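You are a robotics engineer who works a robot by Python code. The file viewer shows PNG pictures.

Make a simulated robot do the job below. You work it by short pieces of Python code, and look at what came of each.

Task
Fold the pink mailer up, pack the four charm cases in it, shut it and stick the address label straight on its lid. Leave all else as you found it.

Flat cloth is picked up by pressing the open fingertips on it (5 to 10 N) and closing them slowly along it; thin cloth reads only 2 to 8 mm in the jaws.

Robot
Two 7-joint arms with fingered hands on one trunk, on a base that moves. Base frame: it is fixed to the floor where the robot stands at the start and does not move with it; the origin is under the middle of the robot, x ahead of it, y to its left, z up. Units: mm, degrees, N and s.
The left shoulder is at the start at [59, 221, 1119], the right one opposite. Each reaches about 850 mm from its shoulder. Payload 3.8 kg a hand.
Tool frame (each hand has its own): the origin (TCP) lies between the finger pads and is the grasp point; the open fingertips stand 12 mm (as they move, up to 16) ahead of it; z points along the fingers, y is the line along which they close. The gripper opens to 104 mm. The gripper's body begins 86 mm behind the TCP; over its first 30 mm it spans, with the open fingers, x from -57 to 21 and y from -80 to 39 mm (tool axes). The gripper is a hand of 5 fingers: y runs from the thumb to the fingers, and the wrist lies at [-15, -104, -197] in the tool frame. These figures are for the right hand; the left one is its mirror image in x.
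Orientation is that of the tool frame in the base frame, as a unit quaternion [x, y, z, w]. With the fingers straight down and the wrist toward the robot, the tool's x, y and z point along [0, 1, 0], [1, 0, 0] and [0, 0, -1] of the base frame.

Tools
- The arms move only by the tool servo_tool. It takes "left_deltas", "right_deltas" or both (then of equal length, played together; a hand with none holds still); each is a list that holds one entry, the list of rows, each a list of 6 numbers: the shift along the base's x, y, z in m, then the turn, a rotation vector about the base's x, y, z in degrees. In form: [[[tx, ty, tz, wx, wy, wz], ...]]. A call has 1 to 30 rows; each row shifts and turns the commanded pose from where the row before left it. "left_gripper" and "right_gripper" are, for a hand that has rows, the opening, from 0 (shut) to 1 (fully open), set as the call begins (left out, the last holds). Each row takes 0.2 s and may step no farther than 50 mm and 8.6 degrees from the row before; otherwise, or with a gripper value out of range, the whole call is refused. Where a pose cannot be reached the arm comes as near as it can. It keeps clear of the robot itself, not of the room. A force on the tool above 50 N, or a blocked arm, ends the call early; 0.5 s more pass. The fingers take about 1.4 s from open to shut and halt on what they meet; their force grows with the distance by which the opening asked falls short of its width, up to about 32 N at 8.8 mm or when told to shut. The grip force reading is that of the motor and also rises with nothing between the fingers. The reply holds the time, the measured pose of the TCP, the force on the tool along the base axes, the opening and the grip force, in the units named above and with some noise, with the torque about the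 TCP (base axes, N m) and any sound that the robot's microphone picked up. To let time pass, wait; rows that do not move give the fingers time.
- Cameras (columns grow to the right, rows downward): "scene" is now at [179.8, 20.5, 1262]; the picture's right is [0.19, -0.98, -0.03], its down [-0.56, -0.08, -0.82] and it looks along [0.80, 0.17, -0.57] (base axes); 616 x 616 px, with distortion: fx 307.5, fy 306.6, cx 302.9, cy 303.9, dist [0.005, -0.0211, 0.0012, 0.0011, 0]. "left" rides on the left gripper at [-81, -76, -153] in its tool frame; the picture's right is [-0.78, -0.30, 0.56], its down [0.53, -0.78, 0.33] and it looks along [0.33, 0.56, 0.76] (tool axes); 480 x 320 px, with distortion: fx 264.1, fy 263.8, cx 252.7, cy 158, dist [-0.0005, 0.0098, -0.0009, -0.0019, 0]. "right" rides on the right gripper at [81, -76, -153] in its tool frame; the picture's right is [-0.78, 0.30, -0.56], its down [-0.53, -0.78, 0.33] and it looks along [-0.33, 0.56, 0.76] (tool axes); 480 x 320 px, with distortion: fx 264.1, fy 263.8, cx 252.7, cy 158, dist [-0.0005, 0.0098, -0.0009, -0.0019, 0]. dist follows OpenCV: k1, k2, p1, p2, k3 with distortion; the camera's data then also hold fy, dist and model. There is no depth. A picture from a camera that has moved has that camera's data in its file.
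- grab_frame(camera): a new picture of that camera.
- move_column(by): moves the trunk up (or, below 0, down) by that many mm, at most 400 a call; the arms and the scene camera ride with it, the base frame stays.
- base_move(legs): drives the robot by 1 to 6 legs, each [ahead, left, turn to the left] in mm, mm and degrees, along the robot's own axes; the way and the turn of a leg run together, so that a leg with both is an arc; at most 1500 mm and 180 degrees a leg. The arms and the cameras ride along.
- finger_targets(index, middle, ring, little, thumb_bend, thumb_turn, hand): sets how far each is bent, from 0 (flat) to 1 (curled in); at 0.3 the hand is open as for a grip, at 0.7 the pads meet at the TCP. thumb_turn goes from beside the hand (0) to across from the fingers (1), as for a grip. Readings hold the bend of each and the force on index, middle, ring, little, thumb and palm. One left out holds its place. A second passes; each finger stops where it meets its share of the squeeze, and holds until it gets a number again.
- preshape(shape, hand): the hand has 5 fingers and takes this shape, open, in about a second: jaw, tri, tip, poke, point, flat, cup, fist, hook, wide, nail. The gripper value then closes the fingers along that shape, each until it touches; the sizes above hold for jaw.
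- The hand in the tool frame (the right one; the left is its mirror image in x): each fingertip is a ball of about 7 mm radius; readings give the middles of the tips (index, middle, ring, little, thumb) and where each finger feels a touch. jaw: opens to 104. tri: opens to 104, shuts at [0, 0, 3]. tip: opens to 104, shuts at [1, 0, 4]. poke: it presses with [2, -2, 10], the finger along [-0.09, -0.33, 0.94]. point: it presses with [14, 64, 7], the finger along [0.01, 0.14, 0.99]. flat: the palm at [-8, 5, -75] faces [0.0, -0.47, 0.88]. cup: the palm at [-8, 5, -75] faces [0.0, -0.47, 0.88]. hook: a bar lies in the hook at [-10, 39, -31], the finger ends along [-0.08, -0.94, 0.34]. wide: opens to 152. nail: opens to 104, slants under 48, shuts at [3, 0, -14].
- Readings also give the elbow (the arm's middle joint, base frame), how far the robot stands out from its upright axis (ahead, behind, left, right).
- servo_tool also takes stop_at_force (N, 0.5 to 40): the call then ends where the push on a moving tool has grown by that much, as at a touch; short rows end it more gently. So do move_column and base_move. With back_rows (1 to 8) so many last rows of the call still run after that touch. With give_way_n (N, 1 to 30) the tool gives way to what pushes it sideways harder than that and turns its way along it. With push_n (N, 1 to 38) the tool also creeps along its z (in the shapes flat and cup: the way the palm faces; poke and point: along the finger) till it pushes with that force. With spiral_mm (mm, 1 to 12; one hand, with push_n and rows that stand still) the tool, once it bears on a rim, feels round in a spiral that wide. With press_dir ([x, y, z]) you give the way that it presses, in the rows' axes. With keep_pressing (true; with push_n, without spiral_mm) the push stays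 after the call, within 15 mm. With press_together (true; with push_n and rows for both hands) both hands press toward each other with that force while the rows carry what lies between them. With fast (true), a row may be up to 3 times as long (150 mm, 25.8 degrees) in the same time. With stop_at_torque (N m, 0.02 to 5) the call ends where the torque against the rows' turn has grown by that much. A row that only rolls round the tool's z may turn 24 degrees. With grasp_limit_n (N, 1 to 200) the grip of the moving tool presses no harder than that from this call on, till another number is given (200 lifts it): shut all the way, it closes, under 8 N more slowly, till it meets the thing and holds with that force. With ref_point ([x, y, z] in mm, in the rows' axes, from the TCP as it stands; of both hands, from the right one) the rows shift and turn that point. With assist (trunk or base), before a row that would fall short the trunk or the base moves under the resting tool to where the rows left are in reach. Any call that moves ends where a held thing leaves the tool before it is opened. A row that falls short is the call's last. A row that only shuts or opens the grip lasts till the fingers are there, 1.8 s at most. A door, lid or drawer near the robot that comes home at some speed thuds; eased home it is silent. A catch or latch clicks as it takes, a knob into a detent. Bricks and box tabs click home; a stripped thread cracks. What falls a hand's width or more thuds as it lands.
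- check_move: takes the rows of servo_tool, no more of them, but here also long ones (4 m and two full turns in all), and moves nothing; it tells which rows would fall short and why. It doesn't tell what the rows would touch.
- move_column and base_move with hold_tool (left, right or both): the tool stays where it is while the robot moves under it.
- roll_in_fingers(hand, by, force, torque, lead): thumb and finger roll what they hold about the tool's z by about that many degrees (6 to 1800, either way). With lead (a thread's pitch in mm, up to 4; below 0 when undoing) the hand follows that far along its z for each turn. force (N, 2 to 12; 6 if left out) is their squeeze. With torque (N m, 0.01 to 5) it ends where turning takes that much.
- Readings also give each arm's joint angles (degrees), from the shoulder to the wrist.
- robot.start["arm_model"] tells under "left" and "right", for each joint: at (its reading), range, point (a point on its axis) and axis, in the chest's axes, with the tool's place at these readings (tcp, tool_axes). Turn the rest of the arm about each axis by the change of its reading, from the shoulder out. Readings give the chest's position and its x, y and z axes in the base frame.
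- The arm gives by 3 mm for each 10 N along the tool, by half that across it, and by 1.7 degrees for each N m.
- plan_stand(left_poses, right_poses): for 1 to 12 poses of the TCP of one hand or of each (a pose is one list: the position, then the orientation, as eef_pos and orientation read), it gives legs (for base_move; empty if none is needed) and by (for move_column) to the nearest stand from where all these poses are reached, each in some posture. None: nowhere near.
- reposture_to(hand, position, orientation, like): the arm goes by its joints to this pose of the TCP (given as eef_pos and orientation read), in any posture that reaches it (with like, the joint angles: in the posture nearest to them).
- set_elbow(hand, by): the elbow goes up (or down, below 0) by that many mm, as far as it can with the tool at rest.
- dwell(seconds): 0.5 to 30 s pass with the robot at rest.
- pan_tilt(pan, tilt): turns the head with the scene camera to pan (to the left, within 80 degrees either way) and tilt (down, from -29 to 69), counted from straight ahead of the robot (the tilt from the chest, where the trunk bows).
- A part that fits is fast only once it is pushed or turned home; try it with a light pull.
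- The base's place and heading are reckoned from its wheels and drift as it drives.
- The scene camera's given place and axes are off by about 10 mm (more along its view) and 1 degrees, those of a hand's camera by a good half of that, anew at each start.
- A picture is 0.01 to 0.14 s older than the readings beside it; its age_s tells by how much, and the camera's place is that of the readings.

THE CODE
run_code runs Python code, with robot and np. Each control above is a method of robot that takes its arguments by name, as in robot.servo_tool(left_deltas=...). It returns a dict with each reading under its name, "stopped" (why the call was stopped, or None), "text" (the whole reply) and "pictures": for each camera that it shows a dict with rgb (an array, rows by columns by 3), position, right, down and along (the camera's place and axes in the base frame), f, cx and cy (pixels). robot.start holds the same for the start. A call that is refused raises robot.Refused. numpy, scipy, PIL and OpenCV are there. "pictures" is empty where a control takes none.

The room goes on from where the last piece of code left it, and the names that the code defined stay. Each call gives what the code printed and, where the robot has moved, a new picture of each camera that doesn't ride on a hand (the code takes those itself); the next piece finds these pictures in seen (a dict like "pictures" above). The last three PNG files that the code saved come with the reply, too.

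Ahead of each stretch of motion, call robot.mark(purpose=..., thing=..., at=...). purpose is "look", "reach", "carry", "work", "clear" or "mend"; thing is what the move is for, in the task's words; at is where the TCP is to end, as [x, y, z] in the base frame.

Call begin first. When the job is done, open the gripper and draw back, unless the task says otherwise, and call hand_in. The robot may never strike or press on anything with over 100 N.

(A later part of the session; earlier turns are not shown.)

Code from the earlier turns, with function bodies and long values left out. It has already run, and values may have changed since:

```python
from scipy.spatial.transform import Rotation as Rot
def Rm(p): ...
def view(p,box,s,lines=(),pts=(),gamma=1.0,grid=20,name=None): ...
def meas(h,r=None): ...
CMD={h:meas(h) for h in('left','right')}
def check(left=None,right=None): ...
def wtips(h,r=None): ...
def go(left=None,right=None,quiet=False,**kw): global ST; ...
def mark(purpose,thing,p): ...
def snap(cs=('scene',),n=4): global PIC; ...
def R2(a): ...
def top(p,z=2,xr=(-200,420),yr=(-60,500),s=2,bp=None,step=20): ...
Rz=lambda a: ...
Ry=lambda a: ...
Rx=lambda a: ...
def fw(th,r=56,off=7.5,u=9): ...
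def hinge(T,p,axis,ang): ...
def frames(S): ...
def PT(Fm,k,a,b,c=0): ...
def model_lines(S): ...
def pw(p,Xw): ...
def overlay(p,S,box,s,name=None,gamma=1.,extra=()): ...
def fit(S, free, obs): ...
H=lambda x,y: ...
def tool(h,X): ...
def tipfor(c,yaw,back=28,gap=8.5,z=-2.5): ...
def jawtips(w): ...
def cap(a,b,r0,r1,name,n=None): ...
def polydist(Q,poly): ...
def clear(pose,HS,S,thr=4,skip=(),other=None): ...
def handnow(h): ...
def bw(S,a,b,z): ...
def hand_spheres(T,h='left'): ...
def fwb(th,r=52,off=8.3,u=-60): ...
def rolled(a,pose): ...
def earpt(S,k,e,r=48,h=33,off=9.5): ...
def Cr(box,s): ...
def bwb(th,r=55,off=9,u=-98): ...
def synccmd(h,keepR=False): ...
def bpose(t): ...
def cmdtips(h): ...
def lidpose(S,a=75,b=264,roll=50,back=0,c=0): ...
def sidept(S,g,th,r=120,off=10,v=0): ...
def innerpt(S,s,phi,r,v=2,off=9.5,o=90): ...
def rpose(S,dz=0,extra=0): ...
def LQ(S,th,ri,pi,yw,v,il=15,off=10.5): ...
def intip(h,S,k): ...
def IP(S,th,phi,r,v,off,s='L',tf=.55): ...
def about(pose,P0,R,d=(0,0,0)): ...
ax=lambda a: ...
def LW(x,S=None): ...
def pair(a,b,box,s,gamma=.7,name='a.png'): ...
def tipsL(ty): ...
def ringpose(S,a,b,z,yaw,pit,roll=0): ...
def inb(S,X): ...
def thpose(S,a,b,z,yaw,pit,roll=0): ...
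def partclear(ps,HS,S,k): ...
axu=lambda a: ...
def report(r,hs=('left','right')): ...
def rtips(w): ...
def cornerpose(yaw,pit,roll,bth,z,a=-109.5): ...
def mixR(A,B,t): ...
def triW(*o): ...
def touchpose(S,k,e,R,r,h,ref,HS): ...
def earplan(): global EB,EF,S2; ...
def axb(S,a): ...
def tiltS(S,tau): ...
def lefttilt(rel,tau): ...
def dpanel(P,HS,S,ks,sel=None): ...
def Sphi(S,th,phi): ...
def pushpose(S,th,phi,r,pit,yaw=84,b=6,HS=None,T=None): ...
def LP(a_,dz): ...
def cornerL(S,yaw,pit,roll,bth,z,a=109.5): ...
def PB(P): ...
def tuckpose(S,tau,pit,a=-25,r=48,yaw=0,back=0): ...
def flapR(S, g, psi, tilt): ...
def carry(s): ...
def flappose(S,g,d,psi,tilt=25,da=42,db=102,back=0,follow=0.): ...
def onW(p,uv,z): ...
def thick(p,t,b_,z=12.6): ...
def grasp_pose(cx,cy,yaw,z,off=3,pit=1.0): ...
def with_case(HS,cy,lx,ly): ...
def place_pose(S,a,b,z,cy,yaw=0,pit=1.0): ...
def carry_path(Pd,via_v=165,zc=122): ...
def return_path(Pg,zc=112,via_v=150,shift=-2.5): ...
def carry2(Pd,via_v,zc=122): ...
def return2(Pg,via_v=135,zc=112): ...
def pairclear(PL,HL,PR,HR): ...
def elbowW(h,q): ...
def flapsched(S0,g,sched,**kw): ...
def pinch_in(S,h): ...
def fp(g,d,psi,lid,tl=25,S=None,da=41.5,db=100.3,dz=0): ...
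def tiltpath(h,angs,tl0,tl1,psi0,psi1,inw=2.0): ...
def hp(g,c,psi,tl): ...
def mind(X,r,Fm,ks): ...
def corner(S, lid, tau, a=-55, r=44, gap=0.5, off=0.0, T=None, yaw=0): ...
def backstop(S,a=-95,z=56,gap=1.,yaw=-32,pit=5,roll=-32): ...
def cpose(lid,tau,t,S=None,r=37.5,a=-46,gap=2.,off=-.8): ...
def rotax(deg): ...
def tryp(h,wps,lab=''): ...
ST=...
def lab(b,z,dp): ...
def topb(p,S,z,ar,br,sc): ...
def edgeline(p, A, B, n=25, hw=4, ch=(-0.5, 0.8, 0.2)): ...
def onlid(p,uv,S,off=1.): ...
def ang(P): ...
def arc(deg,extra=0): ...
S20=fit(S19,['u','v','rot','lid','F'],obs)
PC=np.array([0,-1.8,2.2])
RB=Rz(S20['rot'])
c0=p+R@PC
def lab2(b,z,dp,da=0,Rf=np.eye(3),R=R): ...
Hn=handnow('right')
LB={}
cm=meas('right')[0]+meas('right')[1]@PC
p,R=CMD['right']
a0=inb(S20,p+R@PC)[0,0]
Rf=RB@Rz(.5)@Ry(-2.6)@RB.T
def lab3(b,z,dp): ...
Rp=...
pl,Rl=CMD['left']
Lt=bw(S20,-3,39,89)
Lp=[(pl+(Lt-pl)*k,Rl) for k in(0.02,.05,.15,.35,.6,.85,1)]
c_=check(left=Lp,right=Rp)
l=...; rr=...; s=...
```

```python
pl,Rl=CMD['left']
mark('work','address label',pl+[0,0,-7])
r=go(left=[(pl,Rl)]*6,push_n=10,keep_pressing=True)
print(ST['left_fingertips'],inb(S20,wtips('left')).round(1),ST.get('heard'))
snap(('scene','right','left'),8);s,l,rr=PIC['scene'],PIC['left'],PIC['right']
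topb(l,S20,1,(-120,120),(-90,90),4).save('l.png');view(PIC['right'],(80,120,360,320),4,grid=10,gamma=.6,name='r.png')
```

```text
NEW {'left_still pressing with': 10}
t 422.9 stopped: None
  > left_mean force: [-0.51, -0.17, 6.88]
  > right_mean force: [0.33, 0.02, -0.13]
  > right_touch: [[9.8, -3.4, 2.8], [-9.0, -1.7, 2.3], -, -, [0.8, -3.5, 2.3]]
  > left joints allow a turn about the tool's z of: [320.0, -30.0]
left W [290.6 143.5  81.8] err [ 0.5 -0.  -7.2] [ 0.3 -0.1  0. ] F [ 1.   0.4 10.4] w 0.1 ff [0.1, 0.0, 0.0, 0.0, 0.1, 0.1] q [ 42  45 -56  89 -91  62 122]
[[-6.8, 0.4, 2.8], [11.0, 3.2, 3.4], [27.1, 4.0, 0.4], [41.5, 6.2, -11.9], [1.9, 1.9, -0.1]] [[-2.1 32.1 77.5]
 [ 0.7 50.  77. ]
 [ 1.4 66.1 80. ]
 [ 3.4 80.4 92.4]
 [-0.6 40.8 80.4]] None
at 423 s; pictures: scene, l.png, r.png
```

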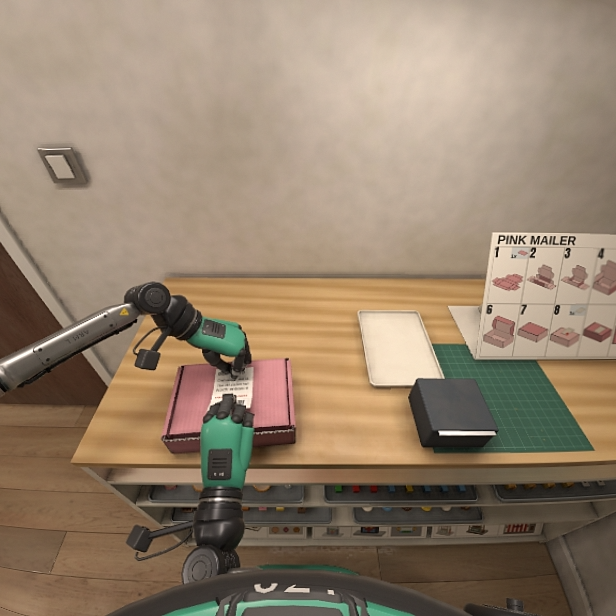

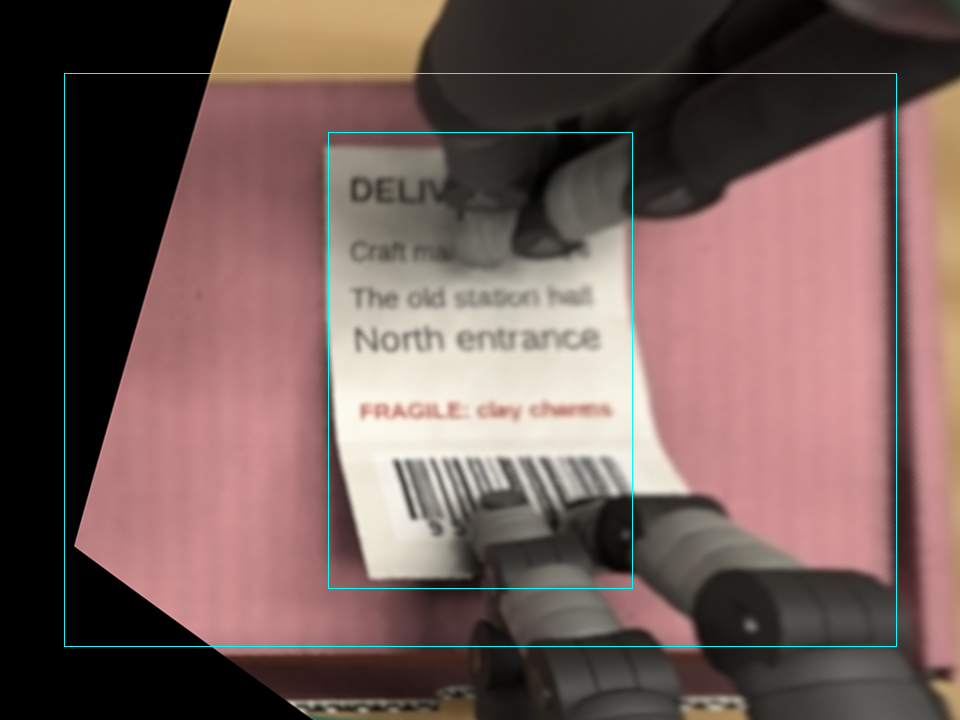

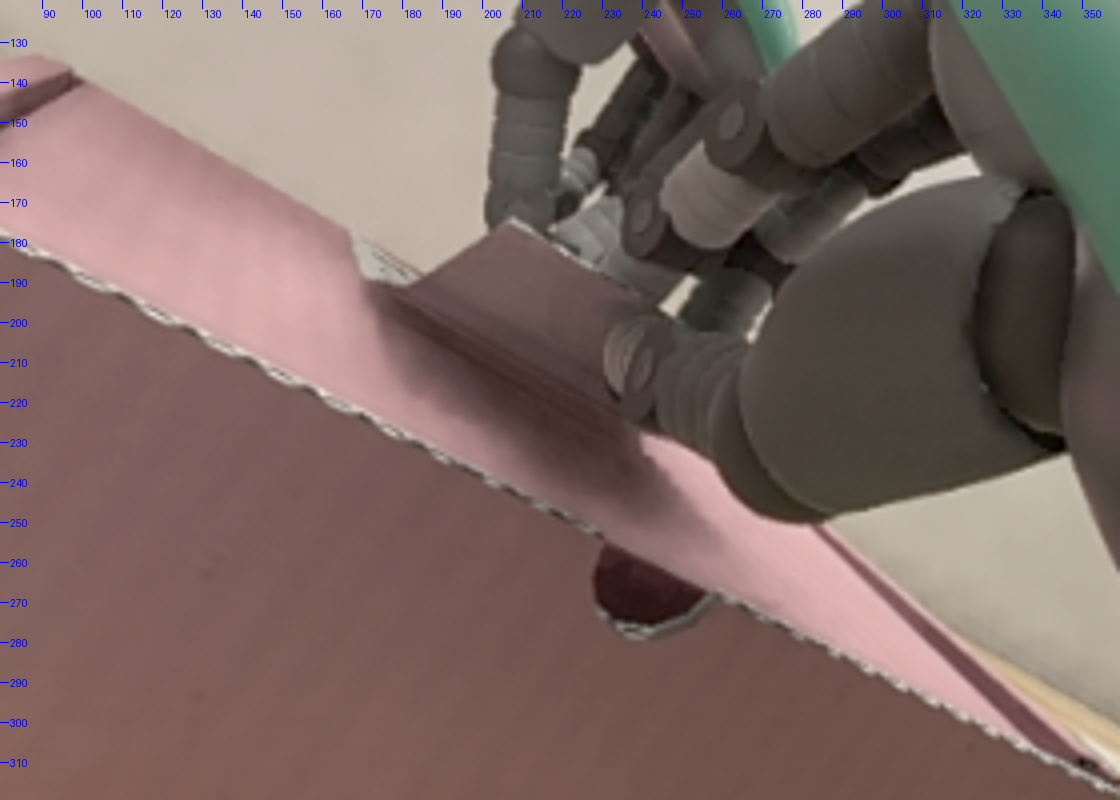

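```python
p,R=CMD['right']
mark('clear','address label',p+[0,-35,10])
r=go(right=[(p+[0,0,.5],R),(p+[0,0,1.5],R),(p+[0,0,3],R),(p+[0,0,3.5],R),(p+[0,0,3.5],R)],right_gripper=12/104);report(ST,['left'])
print(ST['right_fingertips'],inb(S20,wtips('right')).round(1))
snap(('scene','right','left'),6);s,l,rr=PIC['scene'],PIC['left'],PIC['right']
topb(l,S20,1,(-120,120),(-90,90),4).save('l.png');view(PIC['right'],(130,140,330,290),6,grid=10,gamma=.6,name='r.png')
```

```text
NEW {'left_still pressing with': 10}
t 425.1 stopped: None
  > right_touch: [-, -, -, -, [0.4, -9.8, 2.4]]
  > right joints allow a turn about the tool's z of: [10.0, -230.0]
right W [300.1  64.1 103.2] err [ 0.5 -0.9  0.1] [ 0.   0.  -0.1] F [-0.4 -1.1 -0.1] w 13.6 ff [0.1, 0.0, 0.0, 0.0, 0.8, 0.1] q [  7   2 -76  80 -94 -75 102]
  NEW {'left_still pressing with': 10}
t 425.1 stopped: None
  > right_touch: [-, -, -, -, [0.4, -9.8, 2.4]]
  > right joints allow a turn about the tool's z of: [10.0, -230.0]
left W [291.7 142.3  81. ] err [ 1.5 -1.3 -8. ] [ 0.3 -0.1  0. ] F [ 0.9 -0.9  9.8] w 0.1 ff [0.0, 0.0, 0.0, 0.0, 0.0, 0.1] q [ 41  45 -56  90 -91  62 122]
[[9.0, 12.6, 4.3], [-8.7, 13.8, 4.7], [-24.7, -7.0, -55.5], [-35.8, -7.3, -62.1], [0.3, -17.4, 2.5]] [[  -8.3  -30.5  110.6]
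 [   9.4  -30.7  111.5]
 [  21.4  -94.3  122.6]
 [  32.1 -100.9  125.6]
 [  -0.6  -47.2   85.3]]
at 425 s; pictures: scene, l.png, r.png
```

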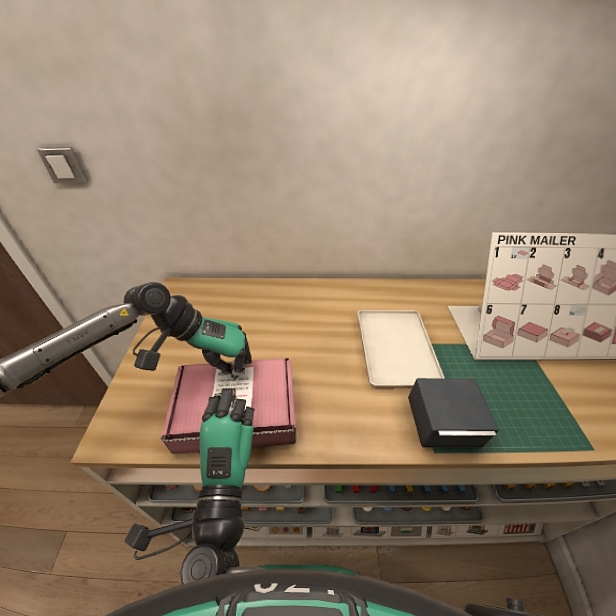

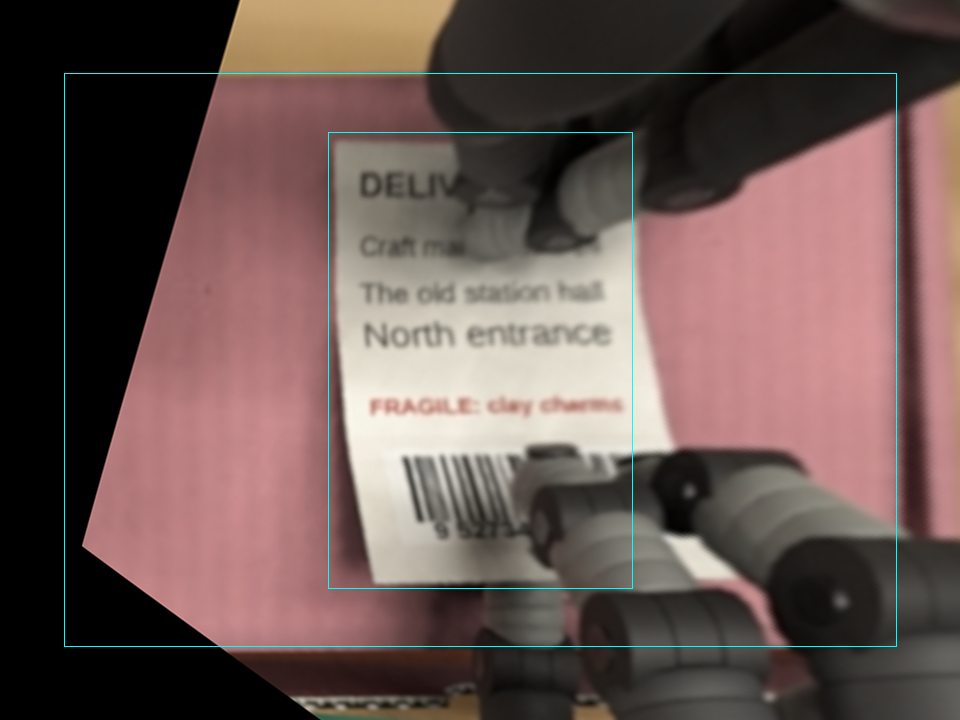

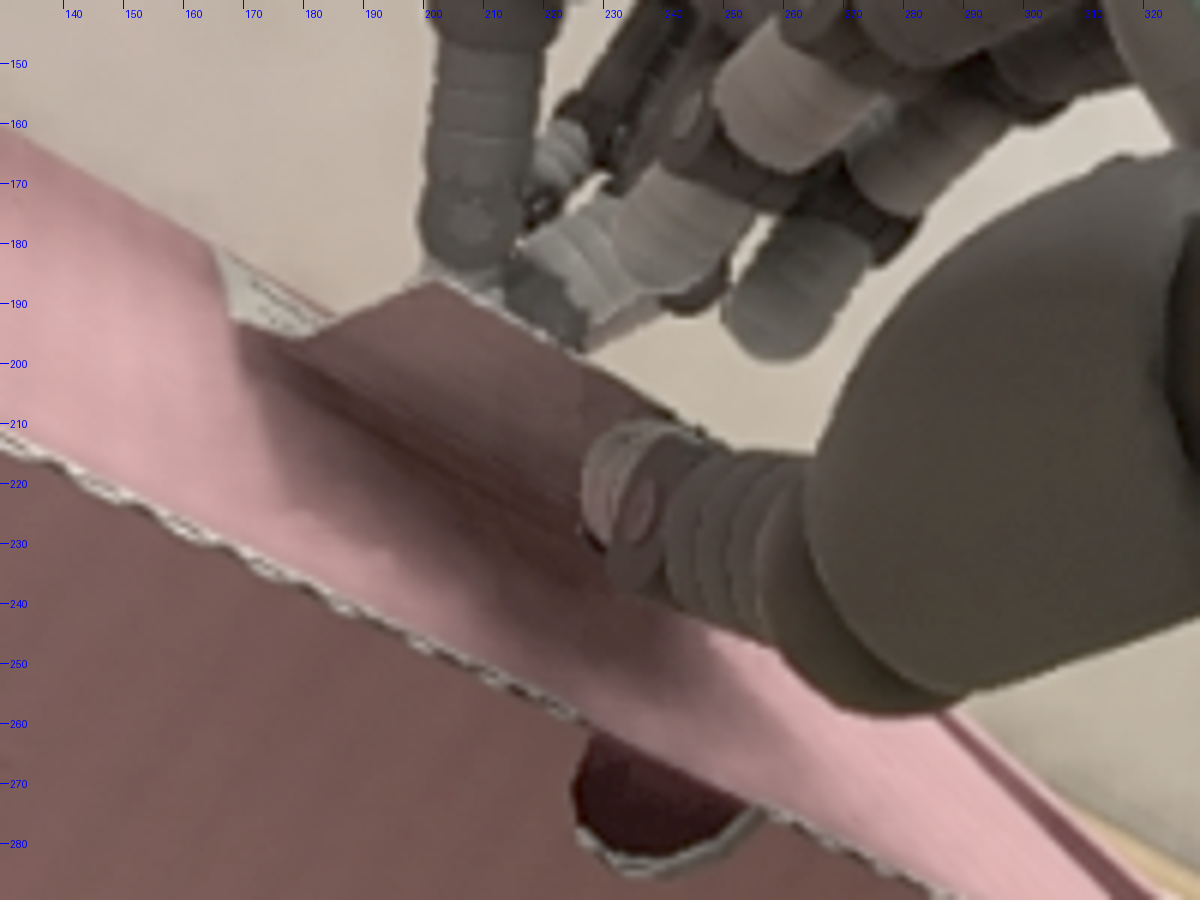

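```python
p,R=CMD['right'];dv=RB@np.array([0,-np.cos(np.radians(17)),np.sin(np.radians(17))])
Hn=handnow('right');Rp=[(p+dv*k,R) for k in(1.5,3.5,5.5,7.5,10,12.5,15)]
print([dpanel(x,Hn,S20,['lid','F'])[:2] for x in [CMD['right']]+Rp])
c_=check(right=Rp)
r=go(right=Rp,right_gripper=12/104,stop_at_force=2.5);report(ST,['left'])
snap(('scene','right','left'),6);s,l,rr=PIC['scene'],PIC['left'],PIC['right']
topb(l,S20,1,(-120,120),(-90,90),4).save('l.png');view(PIC['right'],(130,140,330,290),6,grid=10,gamma=.6,name='r.png')
```

```text
[(7.4, 'thumb'), (7.5, 'thumb'), (7.8, 'thumb'), (8.1, 'thumb'), (8.1, 'thumb'), (8.4, 'thumb'), (9.0, 'thumb'), (10.0, 'thumb')]
CHECK every row is in reach
right fingertips at the last pose, as now bent (base frame): [[517.0, 306.0, 967.0], [520.0, 288.0, 967.0], [461.0, 263.0, 979.0], [457.0, 251.0, 981.0], [504.0, 295.0, 941.0]]
  NEW {'left_still pressing with': 10, 'stopped in row 3 (right hand)': "the force on the tool changed by as much as was asked; the commanded pose now lies on the row's line, as far along as the tool got"}
t 426.2 stopped: stopped in row 3 (right hand): the force on the tool changed by as much as was asked; the commanded pose now lies on the row's line, as far along as the tool got
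  > right_touch: [-, -, -, -, [-0.8, -8.0, 0.7]]
  > right joints allow a turn about the tool's z of: [10.0, -230.0]
  > stopped in row 3 (right hand): the force on the tool changed by as much as was asked; the commanded pose now lies on the row's line, as far along as the tool got
right W [299.3  63.1 102.3] err [-1.6 12.4 -5.2] [-0.   0.1 -0.1] F [-0.5  0.5 -0.2] w 15.2 ff [0.0, 0.1, 0.0, 0.0, 0.5, 0.0] q [  7   2 -76  80 -94 -75 102]
  NEW {'left_still pressing with': 10, 'stopped in row 3 (right hand)': "the force on the tool changed by as much as was asked; the commanded pose now lies on the row's line, as far along as the tool got"}
t 426.2 stopped: stopped in row 3 (right hand): the force on the tool changed by as much as was asked; the commanded pose now lies on the row's line, as far along as the tool got
  > right_touch: [-, -, -, -, [-0.8, -8.0, 0.7]]
  > right joints allow a turn about the tool's z of: [10.0, -230.0]
  > stopped in row 3 (right hand): the force on the tool changed by as much as was asked; the commanded pose now lies on the row's line, as far along as the tool got
left W [291.6 142.4  81.1] err [ 1.5 -1.2 -7.9] [ 0.2 -0.1  0. ] F [-0.1 -1.2 11.2] w 0.1 ff [0.0, 0.0, 0.1, 0.0, 0.0, 0.0] q [ 41  45 -56  90 -91  62 122]
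at 426 s; pictures: scene, l.png, r.png
```

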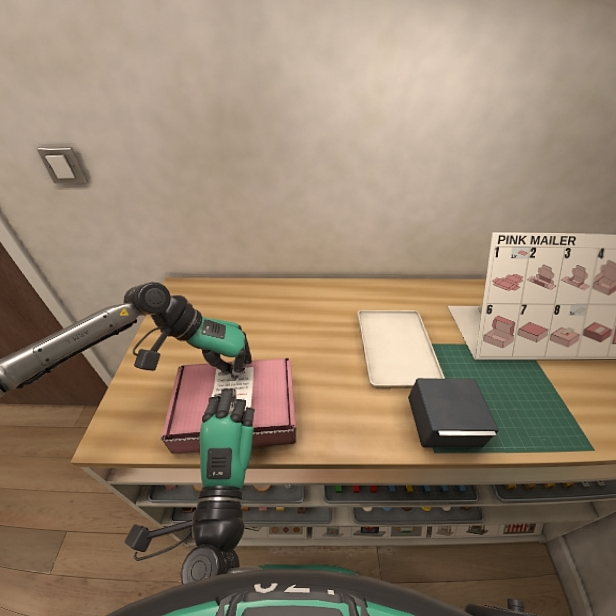

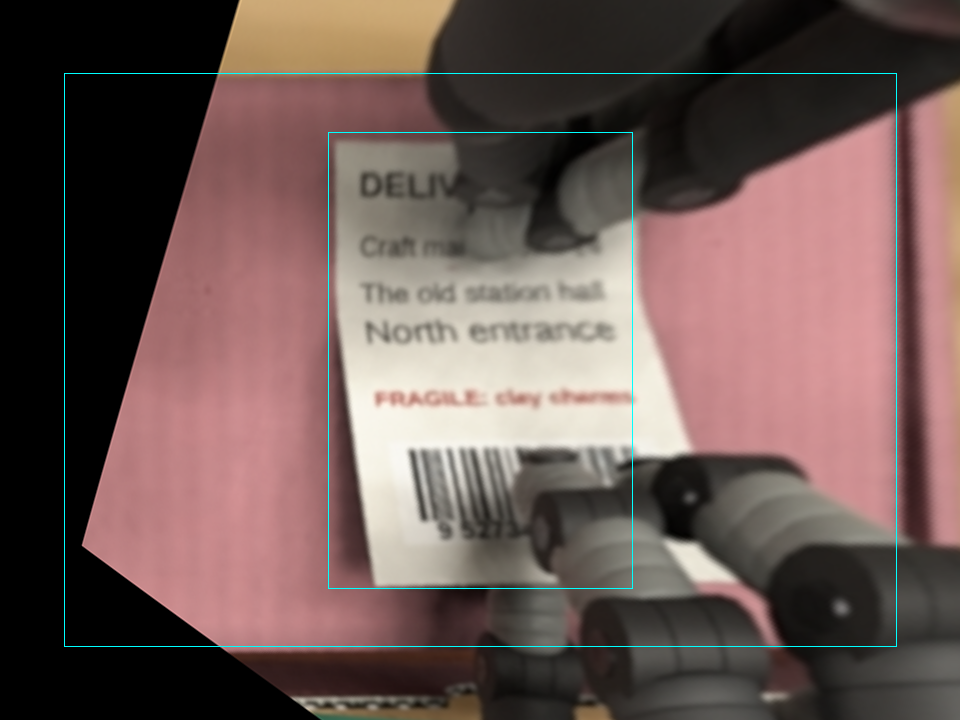

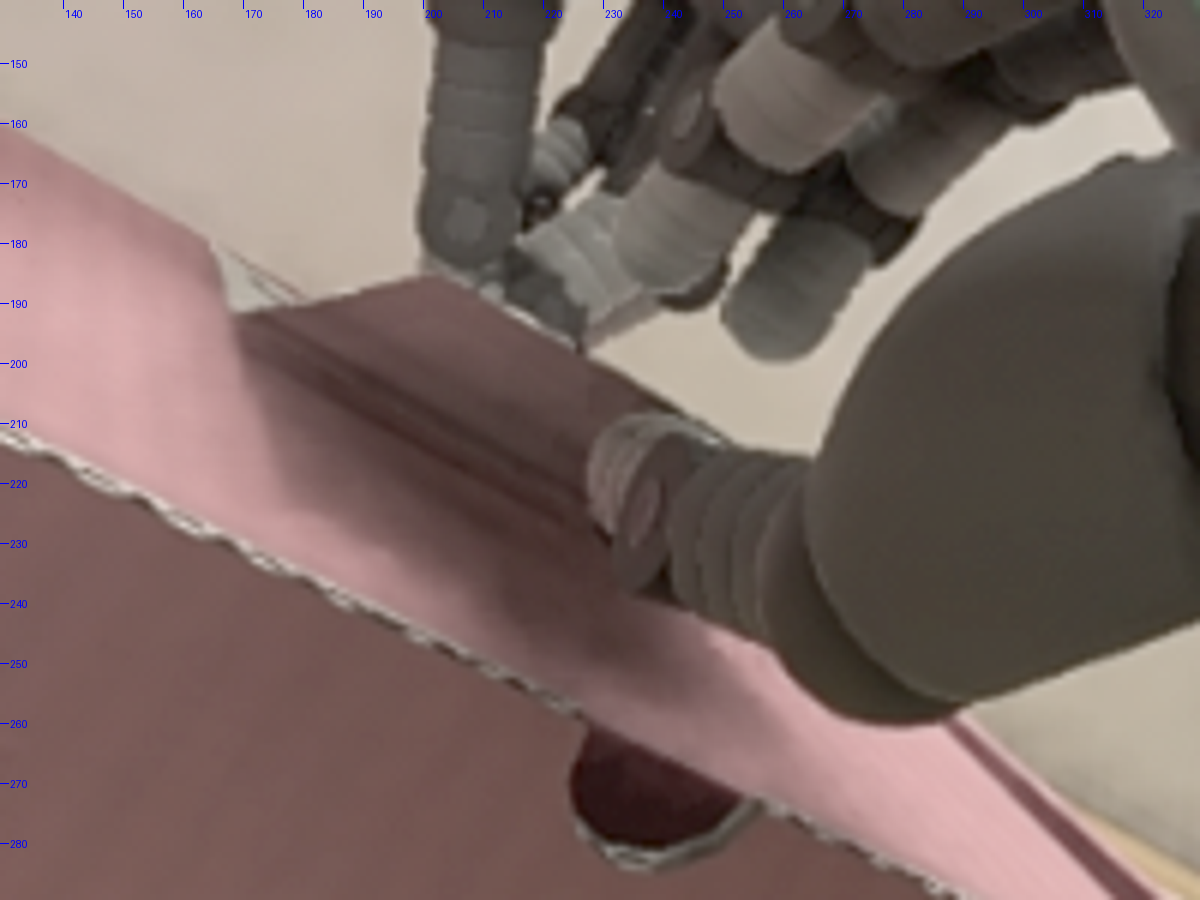

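```python
synccmd('right');p,R=CMD['right'];Tt=np.array(ST['right_fingertips'],float);Hn=handnow('right');HLn=handnow('left')
tc=p+R@Tt[4];print(inb(S20,tc).round(1),Tt)
for k,v in {'NearL':[(l,*pw(l,frames(S20)['lid']@np.array([0,213.2,-1,1])@np.eye(4)[:,:3]+Rz(S20['rot'])@[(375/4-120),(90-585/4),0])[0]),(rr,200.5,185.3)]}.items():
    X,e=triW(*v);print(k,inb(S20,X).round(1),e)
tv=RB@np.array([0,-np.cos(np.radians(18)),np.sin(np.radians(18))]);AXb=RB@[1,0,0]
def roll(deg,ex=0): return about((p,R),tc,Rot.from_rotvec(-AXb*np.radians(deg)).as_matrix(),tv*(6.6*np.radians(deg)+ex))
Rp=[roll(d_,e_) for d_,e_ in((8,0),(16,.2),(24,.5),(32,1),(40,1.5),(44,3))]
for x in Rp:print(inb(S20,x[0]+Tt[[0,4]]@x[1].T).round(1).tolist(),dpanel(x,Hn,S20,['lid','F'])[:2],pairclear(meas('left'),HLn,x,Hn))
c_=check(right=Rp+[roll(44,20)])
```

```text
right cmd-meas [1.  0.7 1.4] resid 0.9
[[ -0.1 -47.9  87. ]] [[  9.   12.6   4.3]
 [ -8.7  13.8   4.7]
 [-24.7  -7.  -55.5]
 [-35.8  -7.3 -62.1]
 [ -0.1 -16.5   1.6]]
NearL [[-36.4 -48.8  94.9]] [1.0, 1.0]
[[-8.2, -28.5, 108.8], [-0.1, -48.8, 87.3]] (12.1, 'thumb') (41.2, 'index', 'middle')
[[-8.2, -26.8, 106.1], [-0.1, -49.8, 87.7]] (14.7, 'thumb') (36.8, 'index', 'middle')
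[[-8.2, -25.6, 103.1], [-0.1, -51.0, 88.0]] (15.8, 'thumbtip') (31.0, 'palm', 'middle')
[[-8.2, -25.1, 99.9], [-0.1, -52.3, 88.5]] (16.3, 'thumbtip') (26.3, 'palm', 'middle')
[[-8.2, -25.1, 96.4], [-0.1, -53.7, 88.9]] (16.8, 'thumbtip') (23.3, 'palm', 'middle')
[[-8.2, -26.5, 95.0], [-0.1, -55.6, 89.5]] (17.5, 'thumbtip') (22.6, 'index', 'middle')
CHECK every row is in reach
right fingertips at the last pose, as now bent (base frame): [[518.0, 306.0, 952.0], [522.0, 288.0, 953.0], [488.0, 269.0, 1005.0], [487.0, 257.0, 1011.0], [492.0, 292.0, 946.0]]
at 426 s; pictures: scene
```

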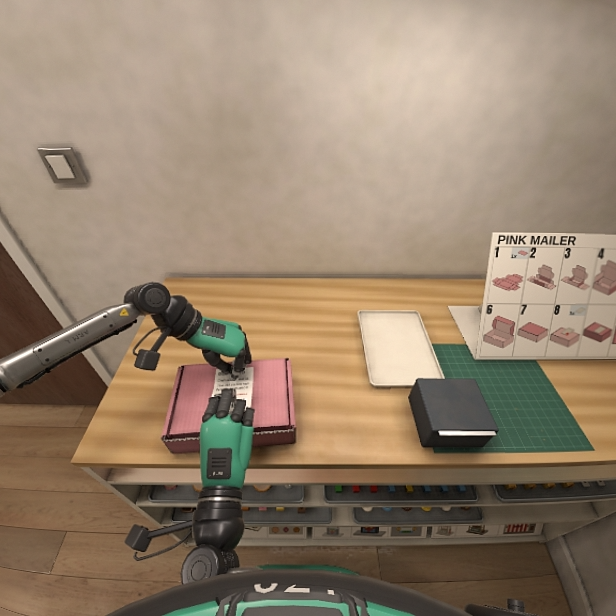

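```python
snap(('scene','left','right'),4)
view(PIC['scene'],(140,320,340,480),5,name='s.png')
view(PIC['left'],(0,0,480,320),2,name='l.png')
view(PIC['right'],(0,0,480,320),2,name='r.png')
report(ST)
print(CMD['right'], meas('right'))
print(inb(S20,wtips('right')) if True else None)
print(inb(S20,wtips('left')))
```

```text
NEW {'left_still pressing with': 10, 'stopped in row 3 (right hand)': "the force on the tool changed by as much as was asked; the commanded pose now lies on the row's line, as far along as the tool got"}
t 426.2 stopped: stopped in row 3 (right hand): the force on the tool changed by as much as was asked; the commanded pose now lies on the row's line, as far along as the tool got
  > right_touch: [-, -, -, -, [-0.8, -8.0, 0.7]]
  > right joints allow a turn about the tool's z of: [10.0, -230.0]
  > stopped in row 3 (right hand): the force on the tool changed by as much as was asked; the commanded pose now lies on the row's line, as far along as the tool got
left W [291.6 142.4  81.1] err [ 1.5 -1.2 -7.9] [ 0.2 -0.1  0. ] F [-0.1 -1.2 11.2] w 0.1 ff [0.0, 0.0, 0.1, 0.0, 0.0, 0.0] q [ 41  45 -56  90 -91  62 122]
right W [299.3  63.1 102.3] err [-1.  -0.7 -1.4] [0. 0. 0.] F [-0.5  0.5 -0.2] w 15.2 ff [0.0, 0.1, 0.0, 0.0, 0.5, 0.0] q [  7   2 -76  80 -94 -75 102]
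(array([300.23099887,  63.84828775, 103.72183405]), array([[-0.99970392, -0.01310455, -0.02050234],
       [-0.02428925,  0.48716623,  0.87297142],
       [-0.00145185,  0.87321093, -0.48734029]])) (array([299.25496171,  63.11808518, 102.3       ]), array([[-0.99970392, -0.01310455, -0.02050234],
       [-0.02428925,  0.48716623,  0.87297142],
       [-0.00145185,  0.87321093, -0.48734029]]))
[[  -9.21156135  -31.45257127  109.69382783]
 [   8.51109305  -31.61243673  110.57244261]
 [  20.59495983  -95.1833233   121.77077038]
 [  31.30484642 -101.76617038  124.74136858]
 [  -1.11462863  -48.52405315   85.61242033]]
[[-1.99538762 31.72798908 76.58961992]
 [ 0.70876992 49.54183494 77.03055954]
 [ 2.21495107 64.84699045 79.26072393]
 [ 4.26345075 79.24156073 91.59320119]
 [ 1.74302509 40.64447682 79.02488517]]
at 426 s; pictures: s.png, l.png, r.png
```

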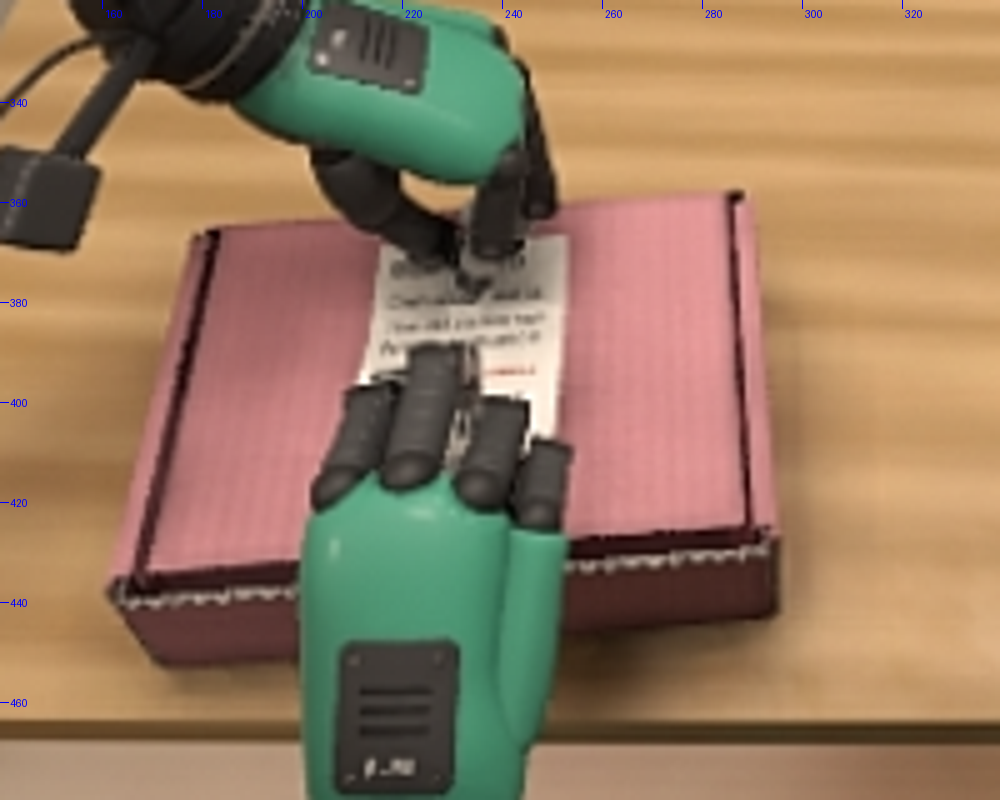

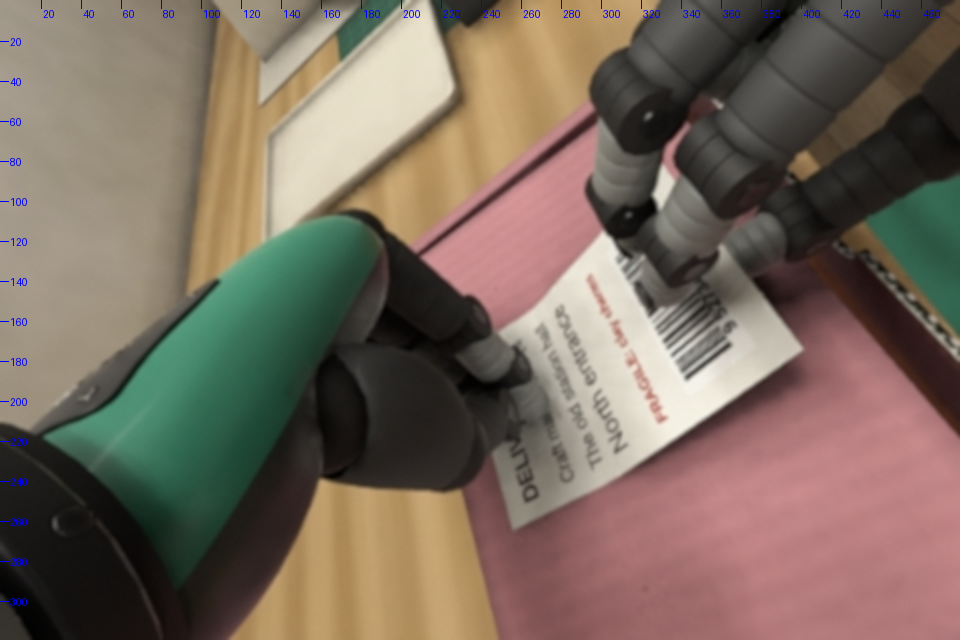

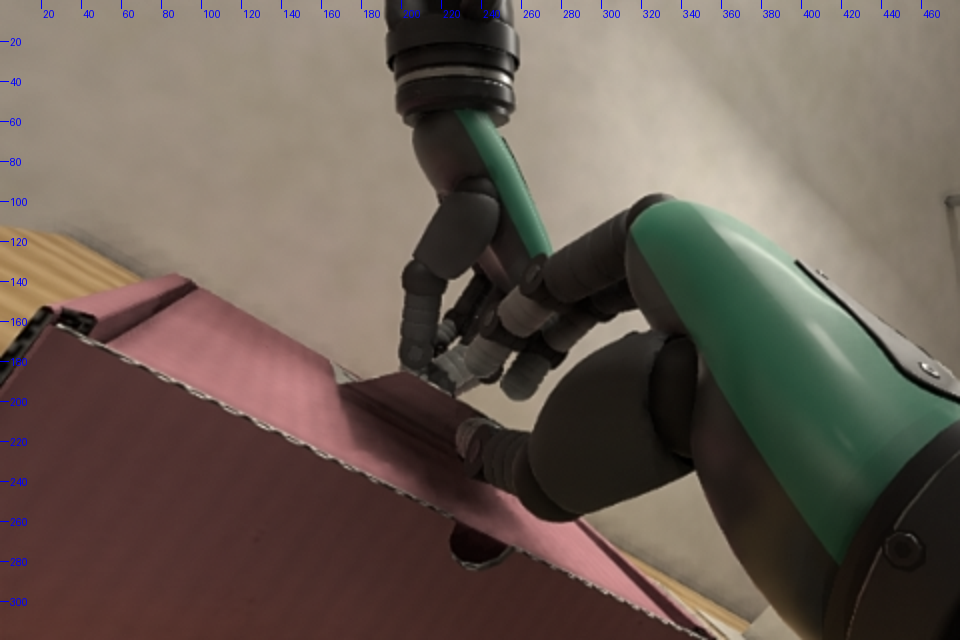

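```python
T=np.array(ST['right_fingertips'],float)
Rp=[roll(d,e) for d,e in ((8,0),(16,.2),(24,.5),(32,1),(40,1.5),(44,3),(44,5),(44,8),(44,12),(44,16),(44,20))]
for P_,R_ in Rp:
    X=P_+T@R_.T
    print(P_.round(1), inb(S20,X)[[0,1,4]].round(1).tolist())
print(check(right=Rp))
print(inb(S20,tc), AXb)
```

```text
[300.1  65.  102.9] [[-8.2, -28.5, 108.8], [9.5, -28.5, 109.7], [-0.1, -48.8, 87.3]]
[300.1  65.8 101.9] [[-8.2, -26.8, 106.1], [9.5, -26.7, 107.0], [-0.1, -49.8, 87.7]]
[300.   66.3 100.7] [[-8.2, -25.6, 103.1], [9.5, -25.4, 104.0], [-0.1, -51.0, 88.0]]
[300.   66.4  99.3] [[-8.2, -25.1, 99.9], [9.5, -24.8, 100.7], [-0.1, -52.3, 88.5]]
[300.   66.2  97.8] [[-8.2, -25.1, 96.4], [9.5, -24.7, 97.2], [-0.1, -53.7, 88.9]]
[300.1  64.9  97.3] [[-8.2, -26.5, 95.0], [9.5, -26.1, 95.7], [-0.1, -55.6, 89.5]]
[300.3  63.   98. ] [[-8.2, -28.4, 95.6], [9.5, -28.0, 96.4], [-0.1, -57.5, 90.1]]
[300.6  60.1  98.9] [[-8.2, -31.3, 96.5], [9.5, -30.8, 97.3], [-0.1, -60.3, 91.1]]
[300.9  56.3 100.1] [[-8.2, -35.1, 97.8], [9.5, -34.6, 98.5], [-0.1, -64.1, 92.3]]
[301.2  52.5 101.4] [[-8.2, -38.9, 99.0], [9.5, -38.4, 99.8], [-0.1, -67.9, 93.5]]
[301.5  48.7 102.6] [[-8.2, -42.7, 100.2], [9.5, -42.2, 101.0], [-0.1, -71.7, 94.8]]
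CHECK every row is in reach
right fingertips at the last pose, as now bent (base frame): [[518.0, 306.0, 952.0], [522.0, 288.0, 953.0], [488.0, 269.0, 1005.0], [487.0, 258.0, 1011.0], [492.0, 292.0, 946.0]]
{'stopped': None, 'text': 'every row is in reach\nright fingertips at the last pose, as now bent (base frame): [[518.0, 306.0, 952.0], [522.0, 288.0, 953.0], [488.0, 269.0, 1005.0], [487.0, 258.0, 1011.0], [492.0, 292.0, 946.0]]', 'every row is in reach': '', 'right fingertips at the last pose, as now bent (base frame)': [[518.0, 306.0, 952.0], [522.0, 288.0, 953.0], [488.0, 269.0, 1005.0], [487.0, 258.0, 1011.0], [492.0, 292.0, 946.0]], 'pictures': {}}
[[-7.94526551e-02 -4.78804267e+01  8.70342544e+01]] [0.99630082 0.08593418 0.        ]
at 426 s; pictures: scene
```

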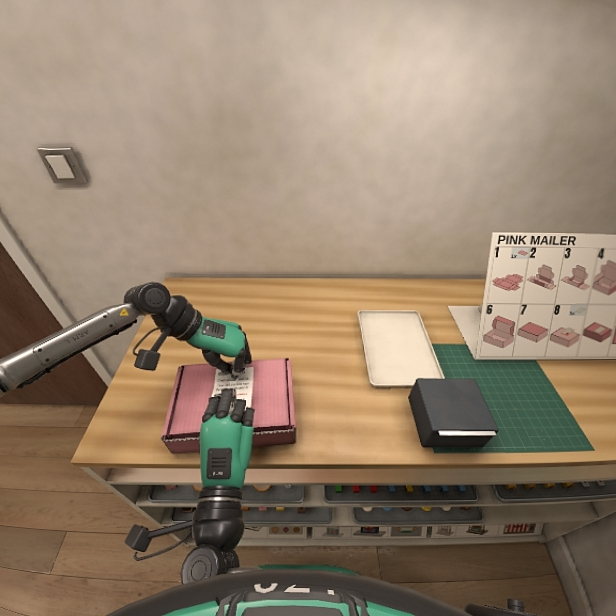

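```python
Rp=[roll(d,e) for d,e in ((8,0),(16,.2),(24,.5),(32,1),(40,1.5),(44,3),(44,5),(44,7.5))]
mark('clear','address label',Rp[-1][0])
r=go(right=Rp,right_gripper=12/104,stop_at_force=4.5)
report(ST,['left'])
snap(('scene','left','right'),4)
view(PIC['scene'],(140,320,340,480),5,name='s.png')
view(PIC['left'],(0,0,480,320),2,name='l.png')
view(PIC['right'],(0,0,480,320),2,name='r.png')
print(inb(S20,wtips('right')).round(1))
```

```text
NEW {'left_still pressing with': 10}
t 429.0 stopped: None
  > right joints allow a turn about the tool's z of: [20.0, -220.0]
right W [300.9  61.3  97.4] err [ 0.4  0.7 -1.3] [-0.   0.1  0.1] F [-0.4 -0.5 -0.5] w 11.4 ff [0.1, 0.1, 0.0, 0.0, 0.0, 0.0] q [ 12  -1 -66 100 -39 -82  61]
  NEW {'left_still pressing with': 10}
t 429.0 stopped: None
  > right joints allow a turn about the tool's z of: [20.0, -220.0]
left W [291.6 142.4  81.1] err [ 1.5 -1.2 -7.9] [ 0.3 -0.1  0. ] F [-0.3 -0.3 10.9] w 0.1 ff [0.0, 0.1, 0.0, 0.1, 0.0, 0.0] q [ 41  45 -56  90 -91  62 122]
[[ -7.7 -30.2  95.1]
 [ 10.  -29.7  95.8]
 [ 22.3 -67.6 148. ]
 [ 33.  -70.2 154.6]
 [ -0.  -56.   88.5]]
at 429 s; pictures: scene, s.png, l.png, r.png
```

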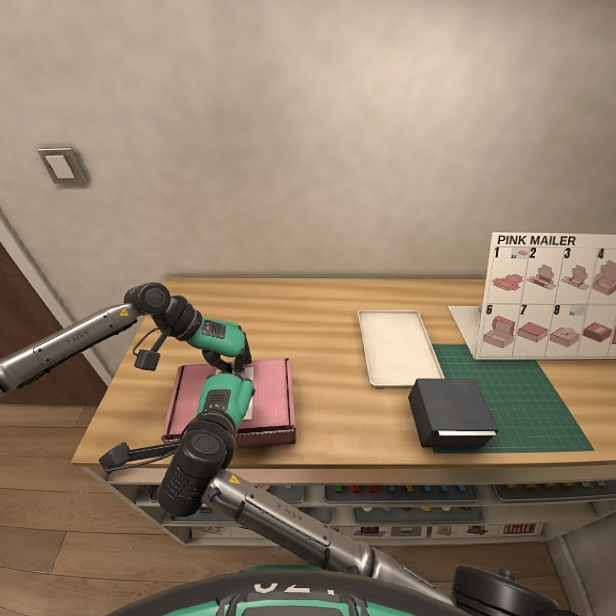

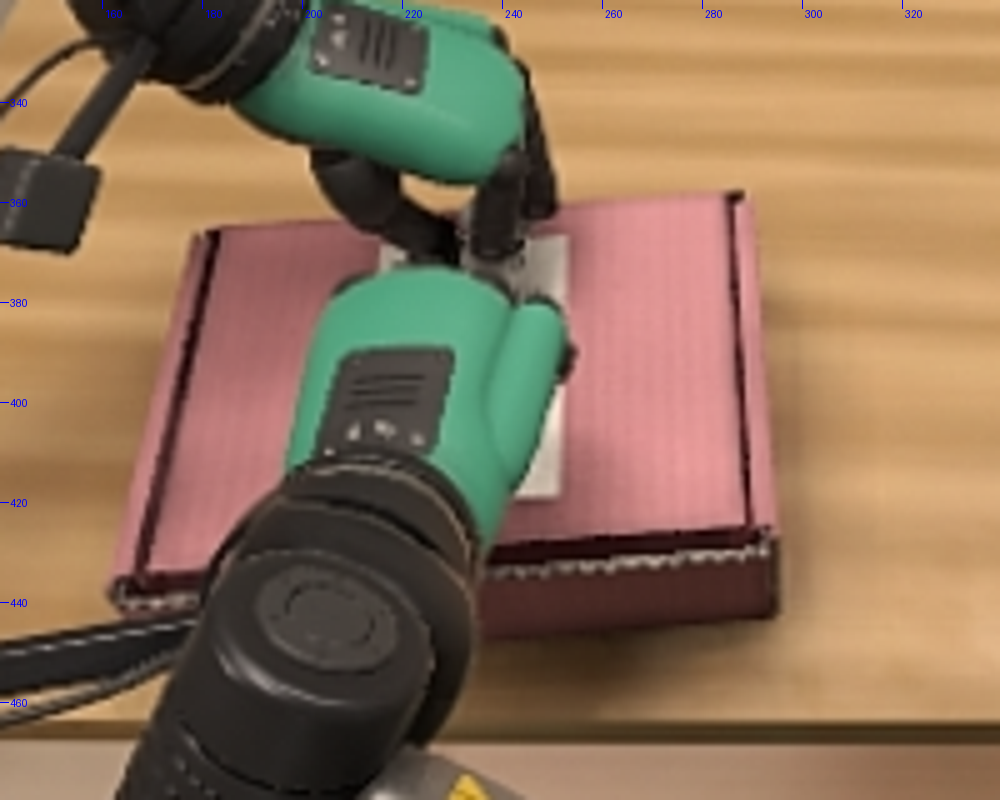

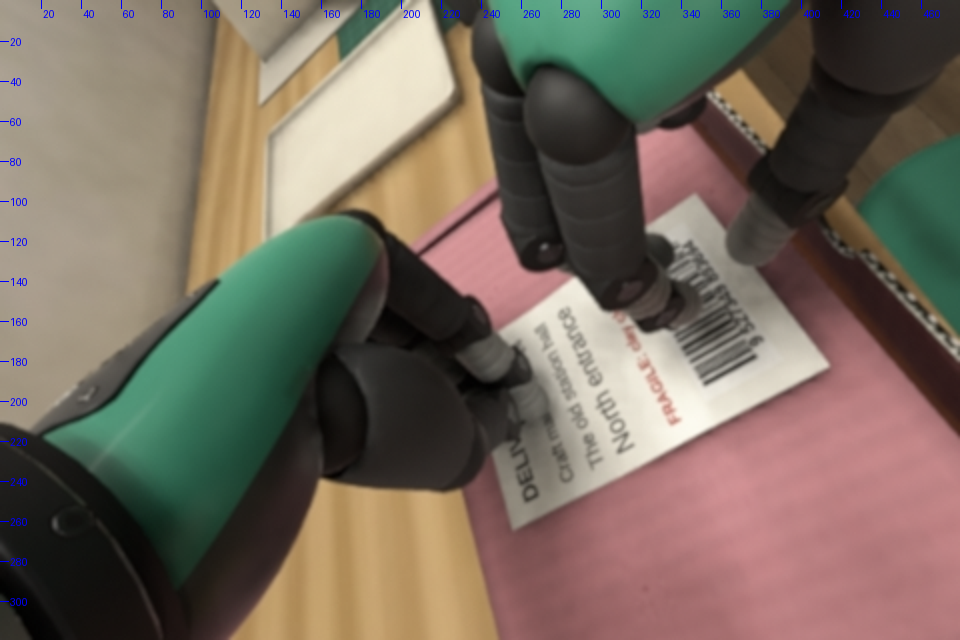

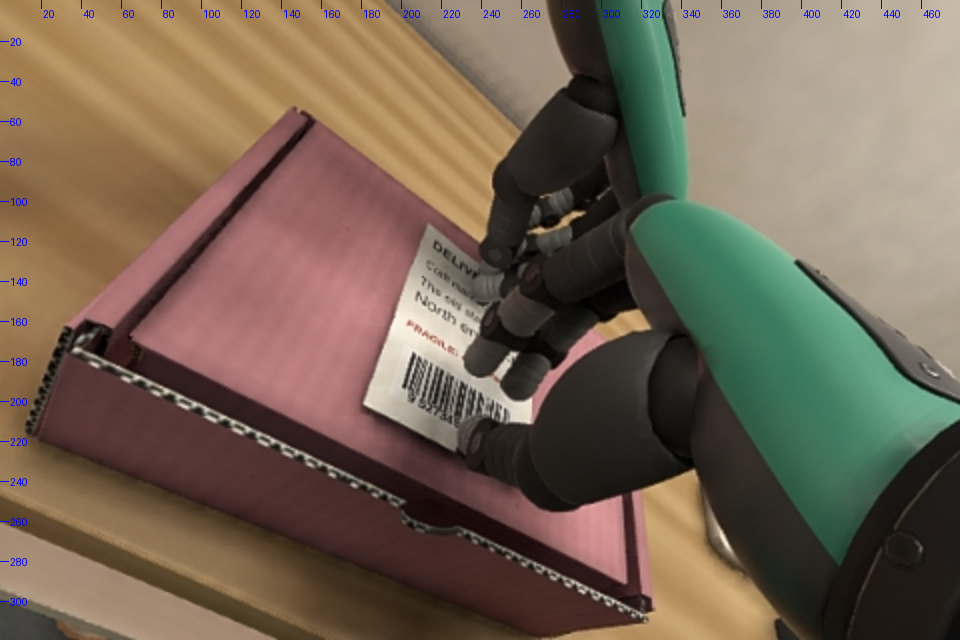

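```python
view(PIC['left'],(230,80,430,280),5,name='l.png')
view(PIC['right'],(160,100,300,240),7,name='r.png')
topb(PIC['left'],S20,1,(-120,120),(-90,90),4).save('t.png')
```

```text
at 429 s; pictures: l.png, r.png, t.png
```

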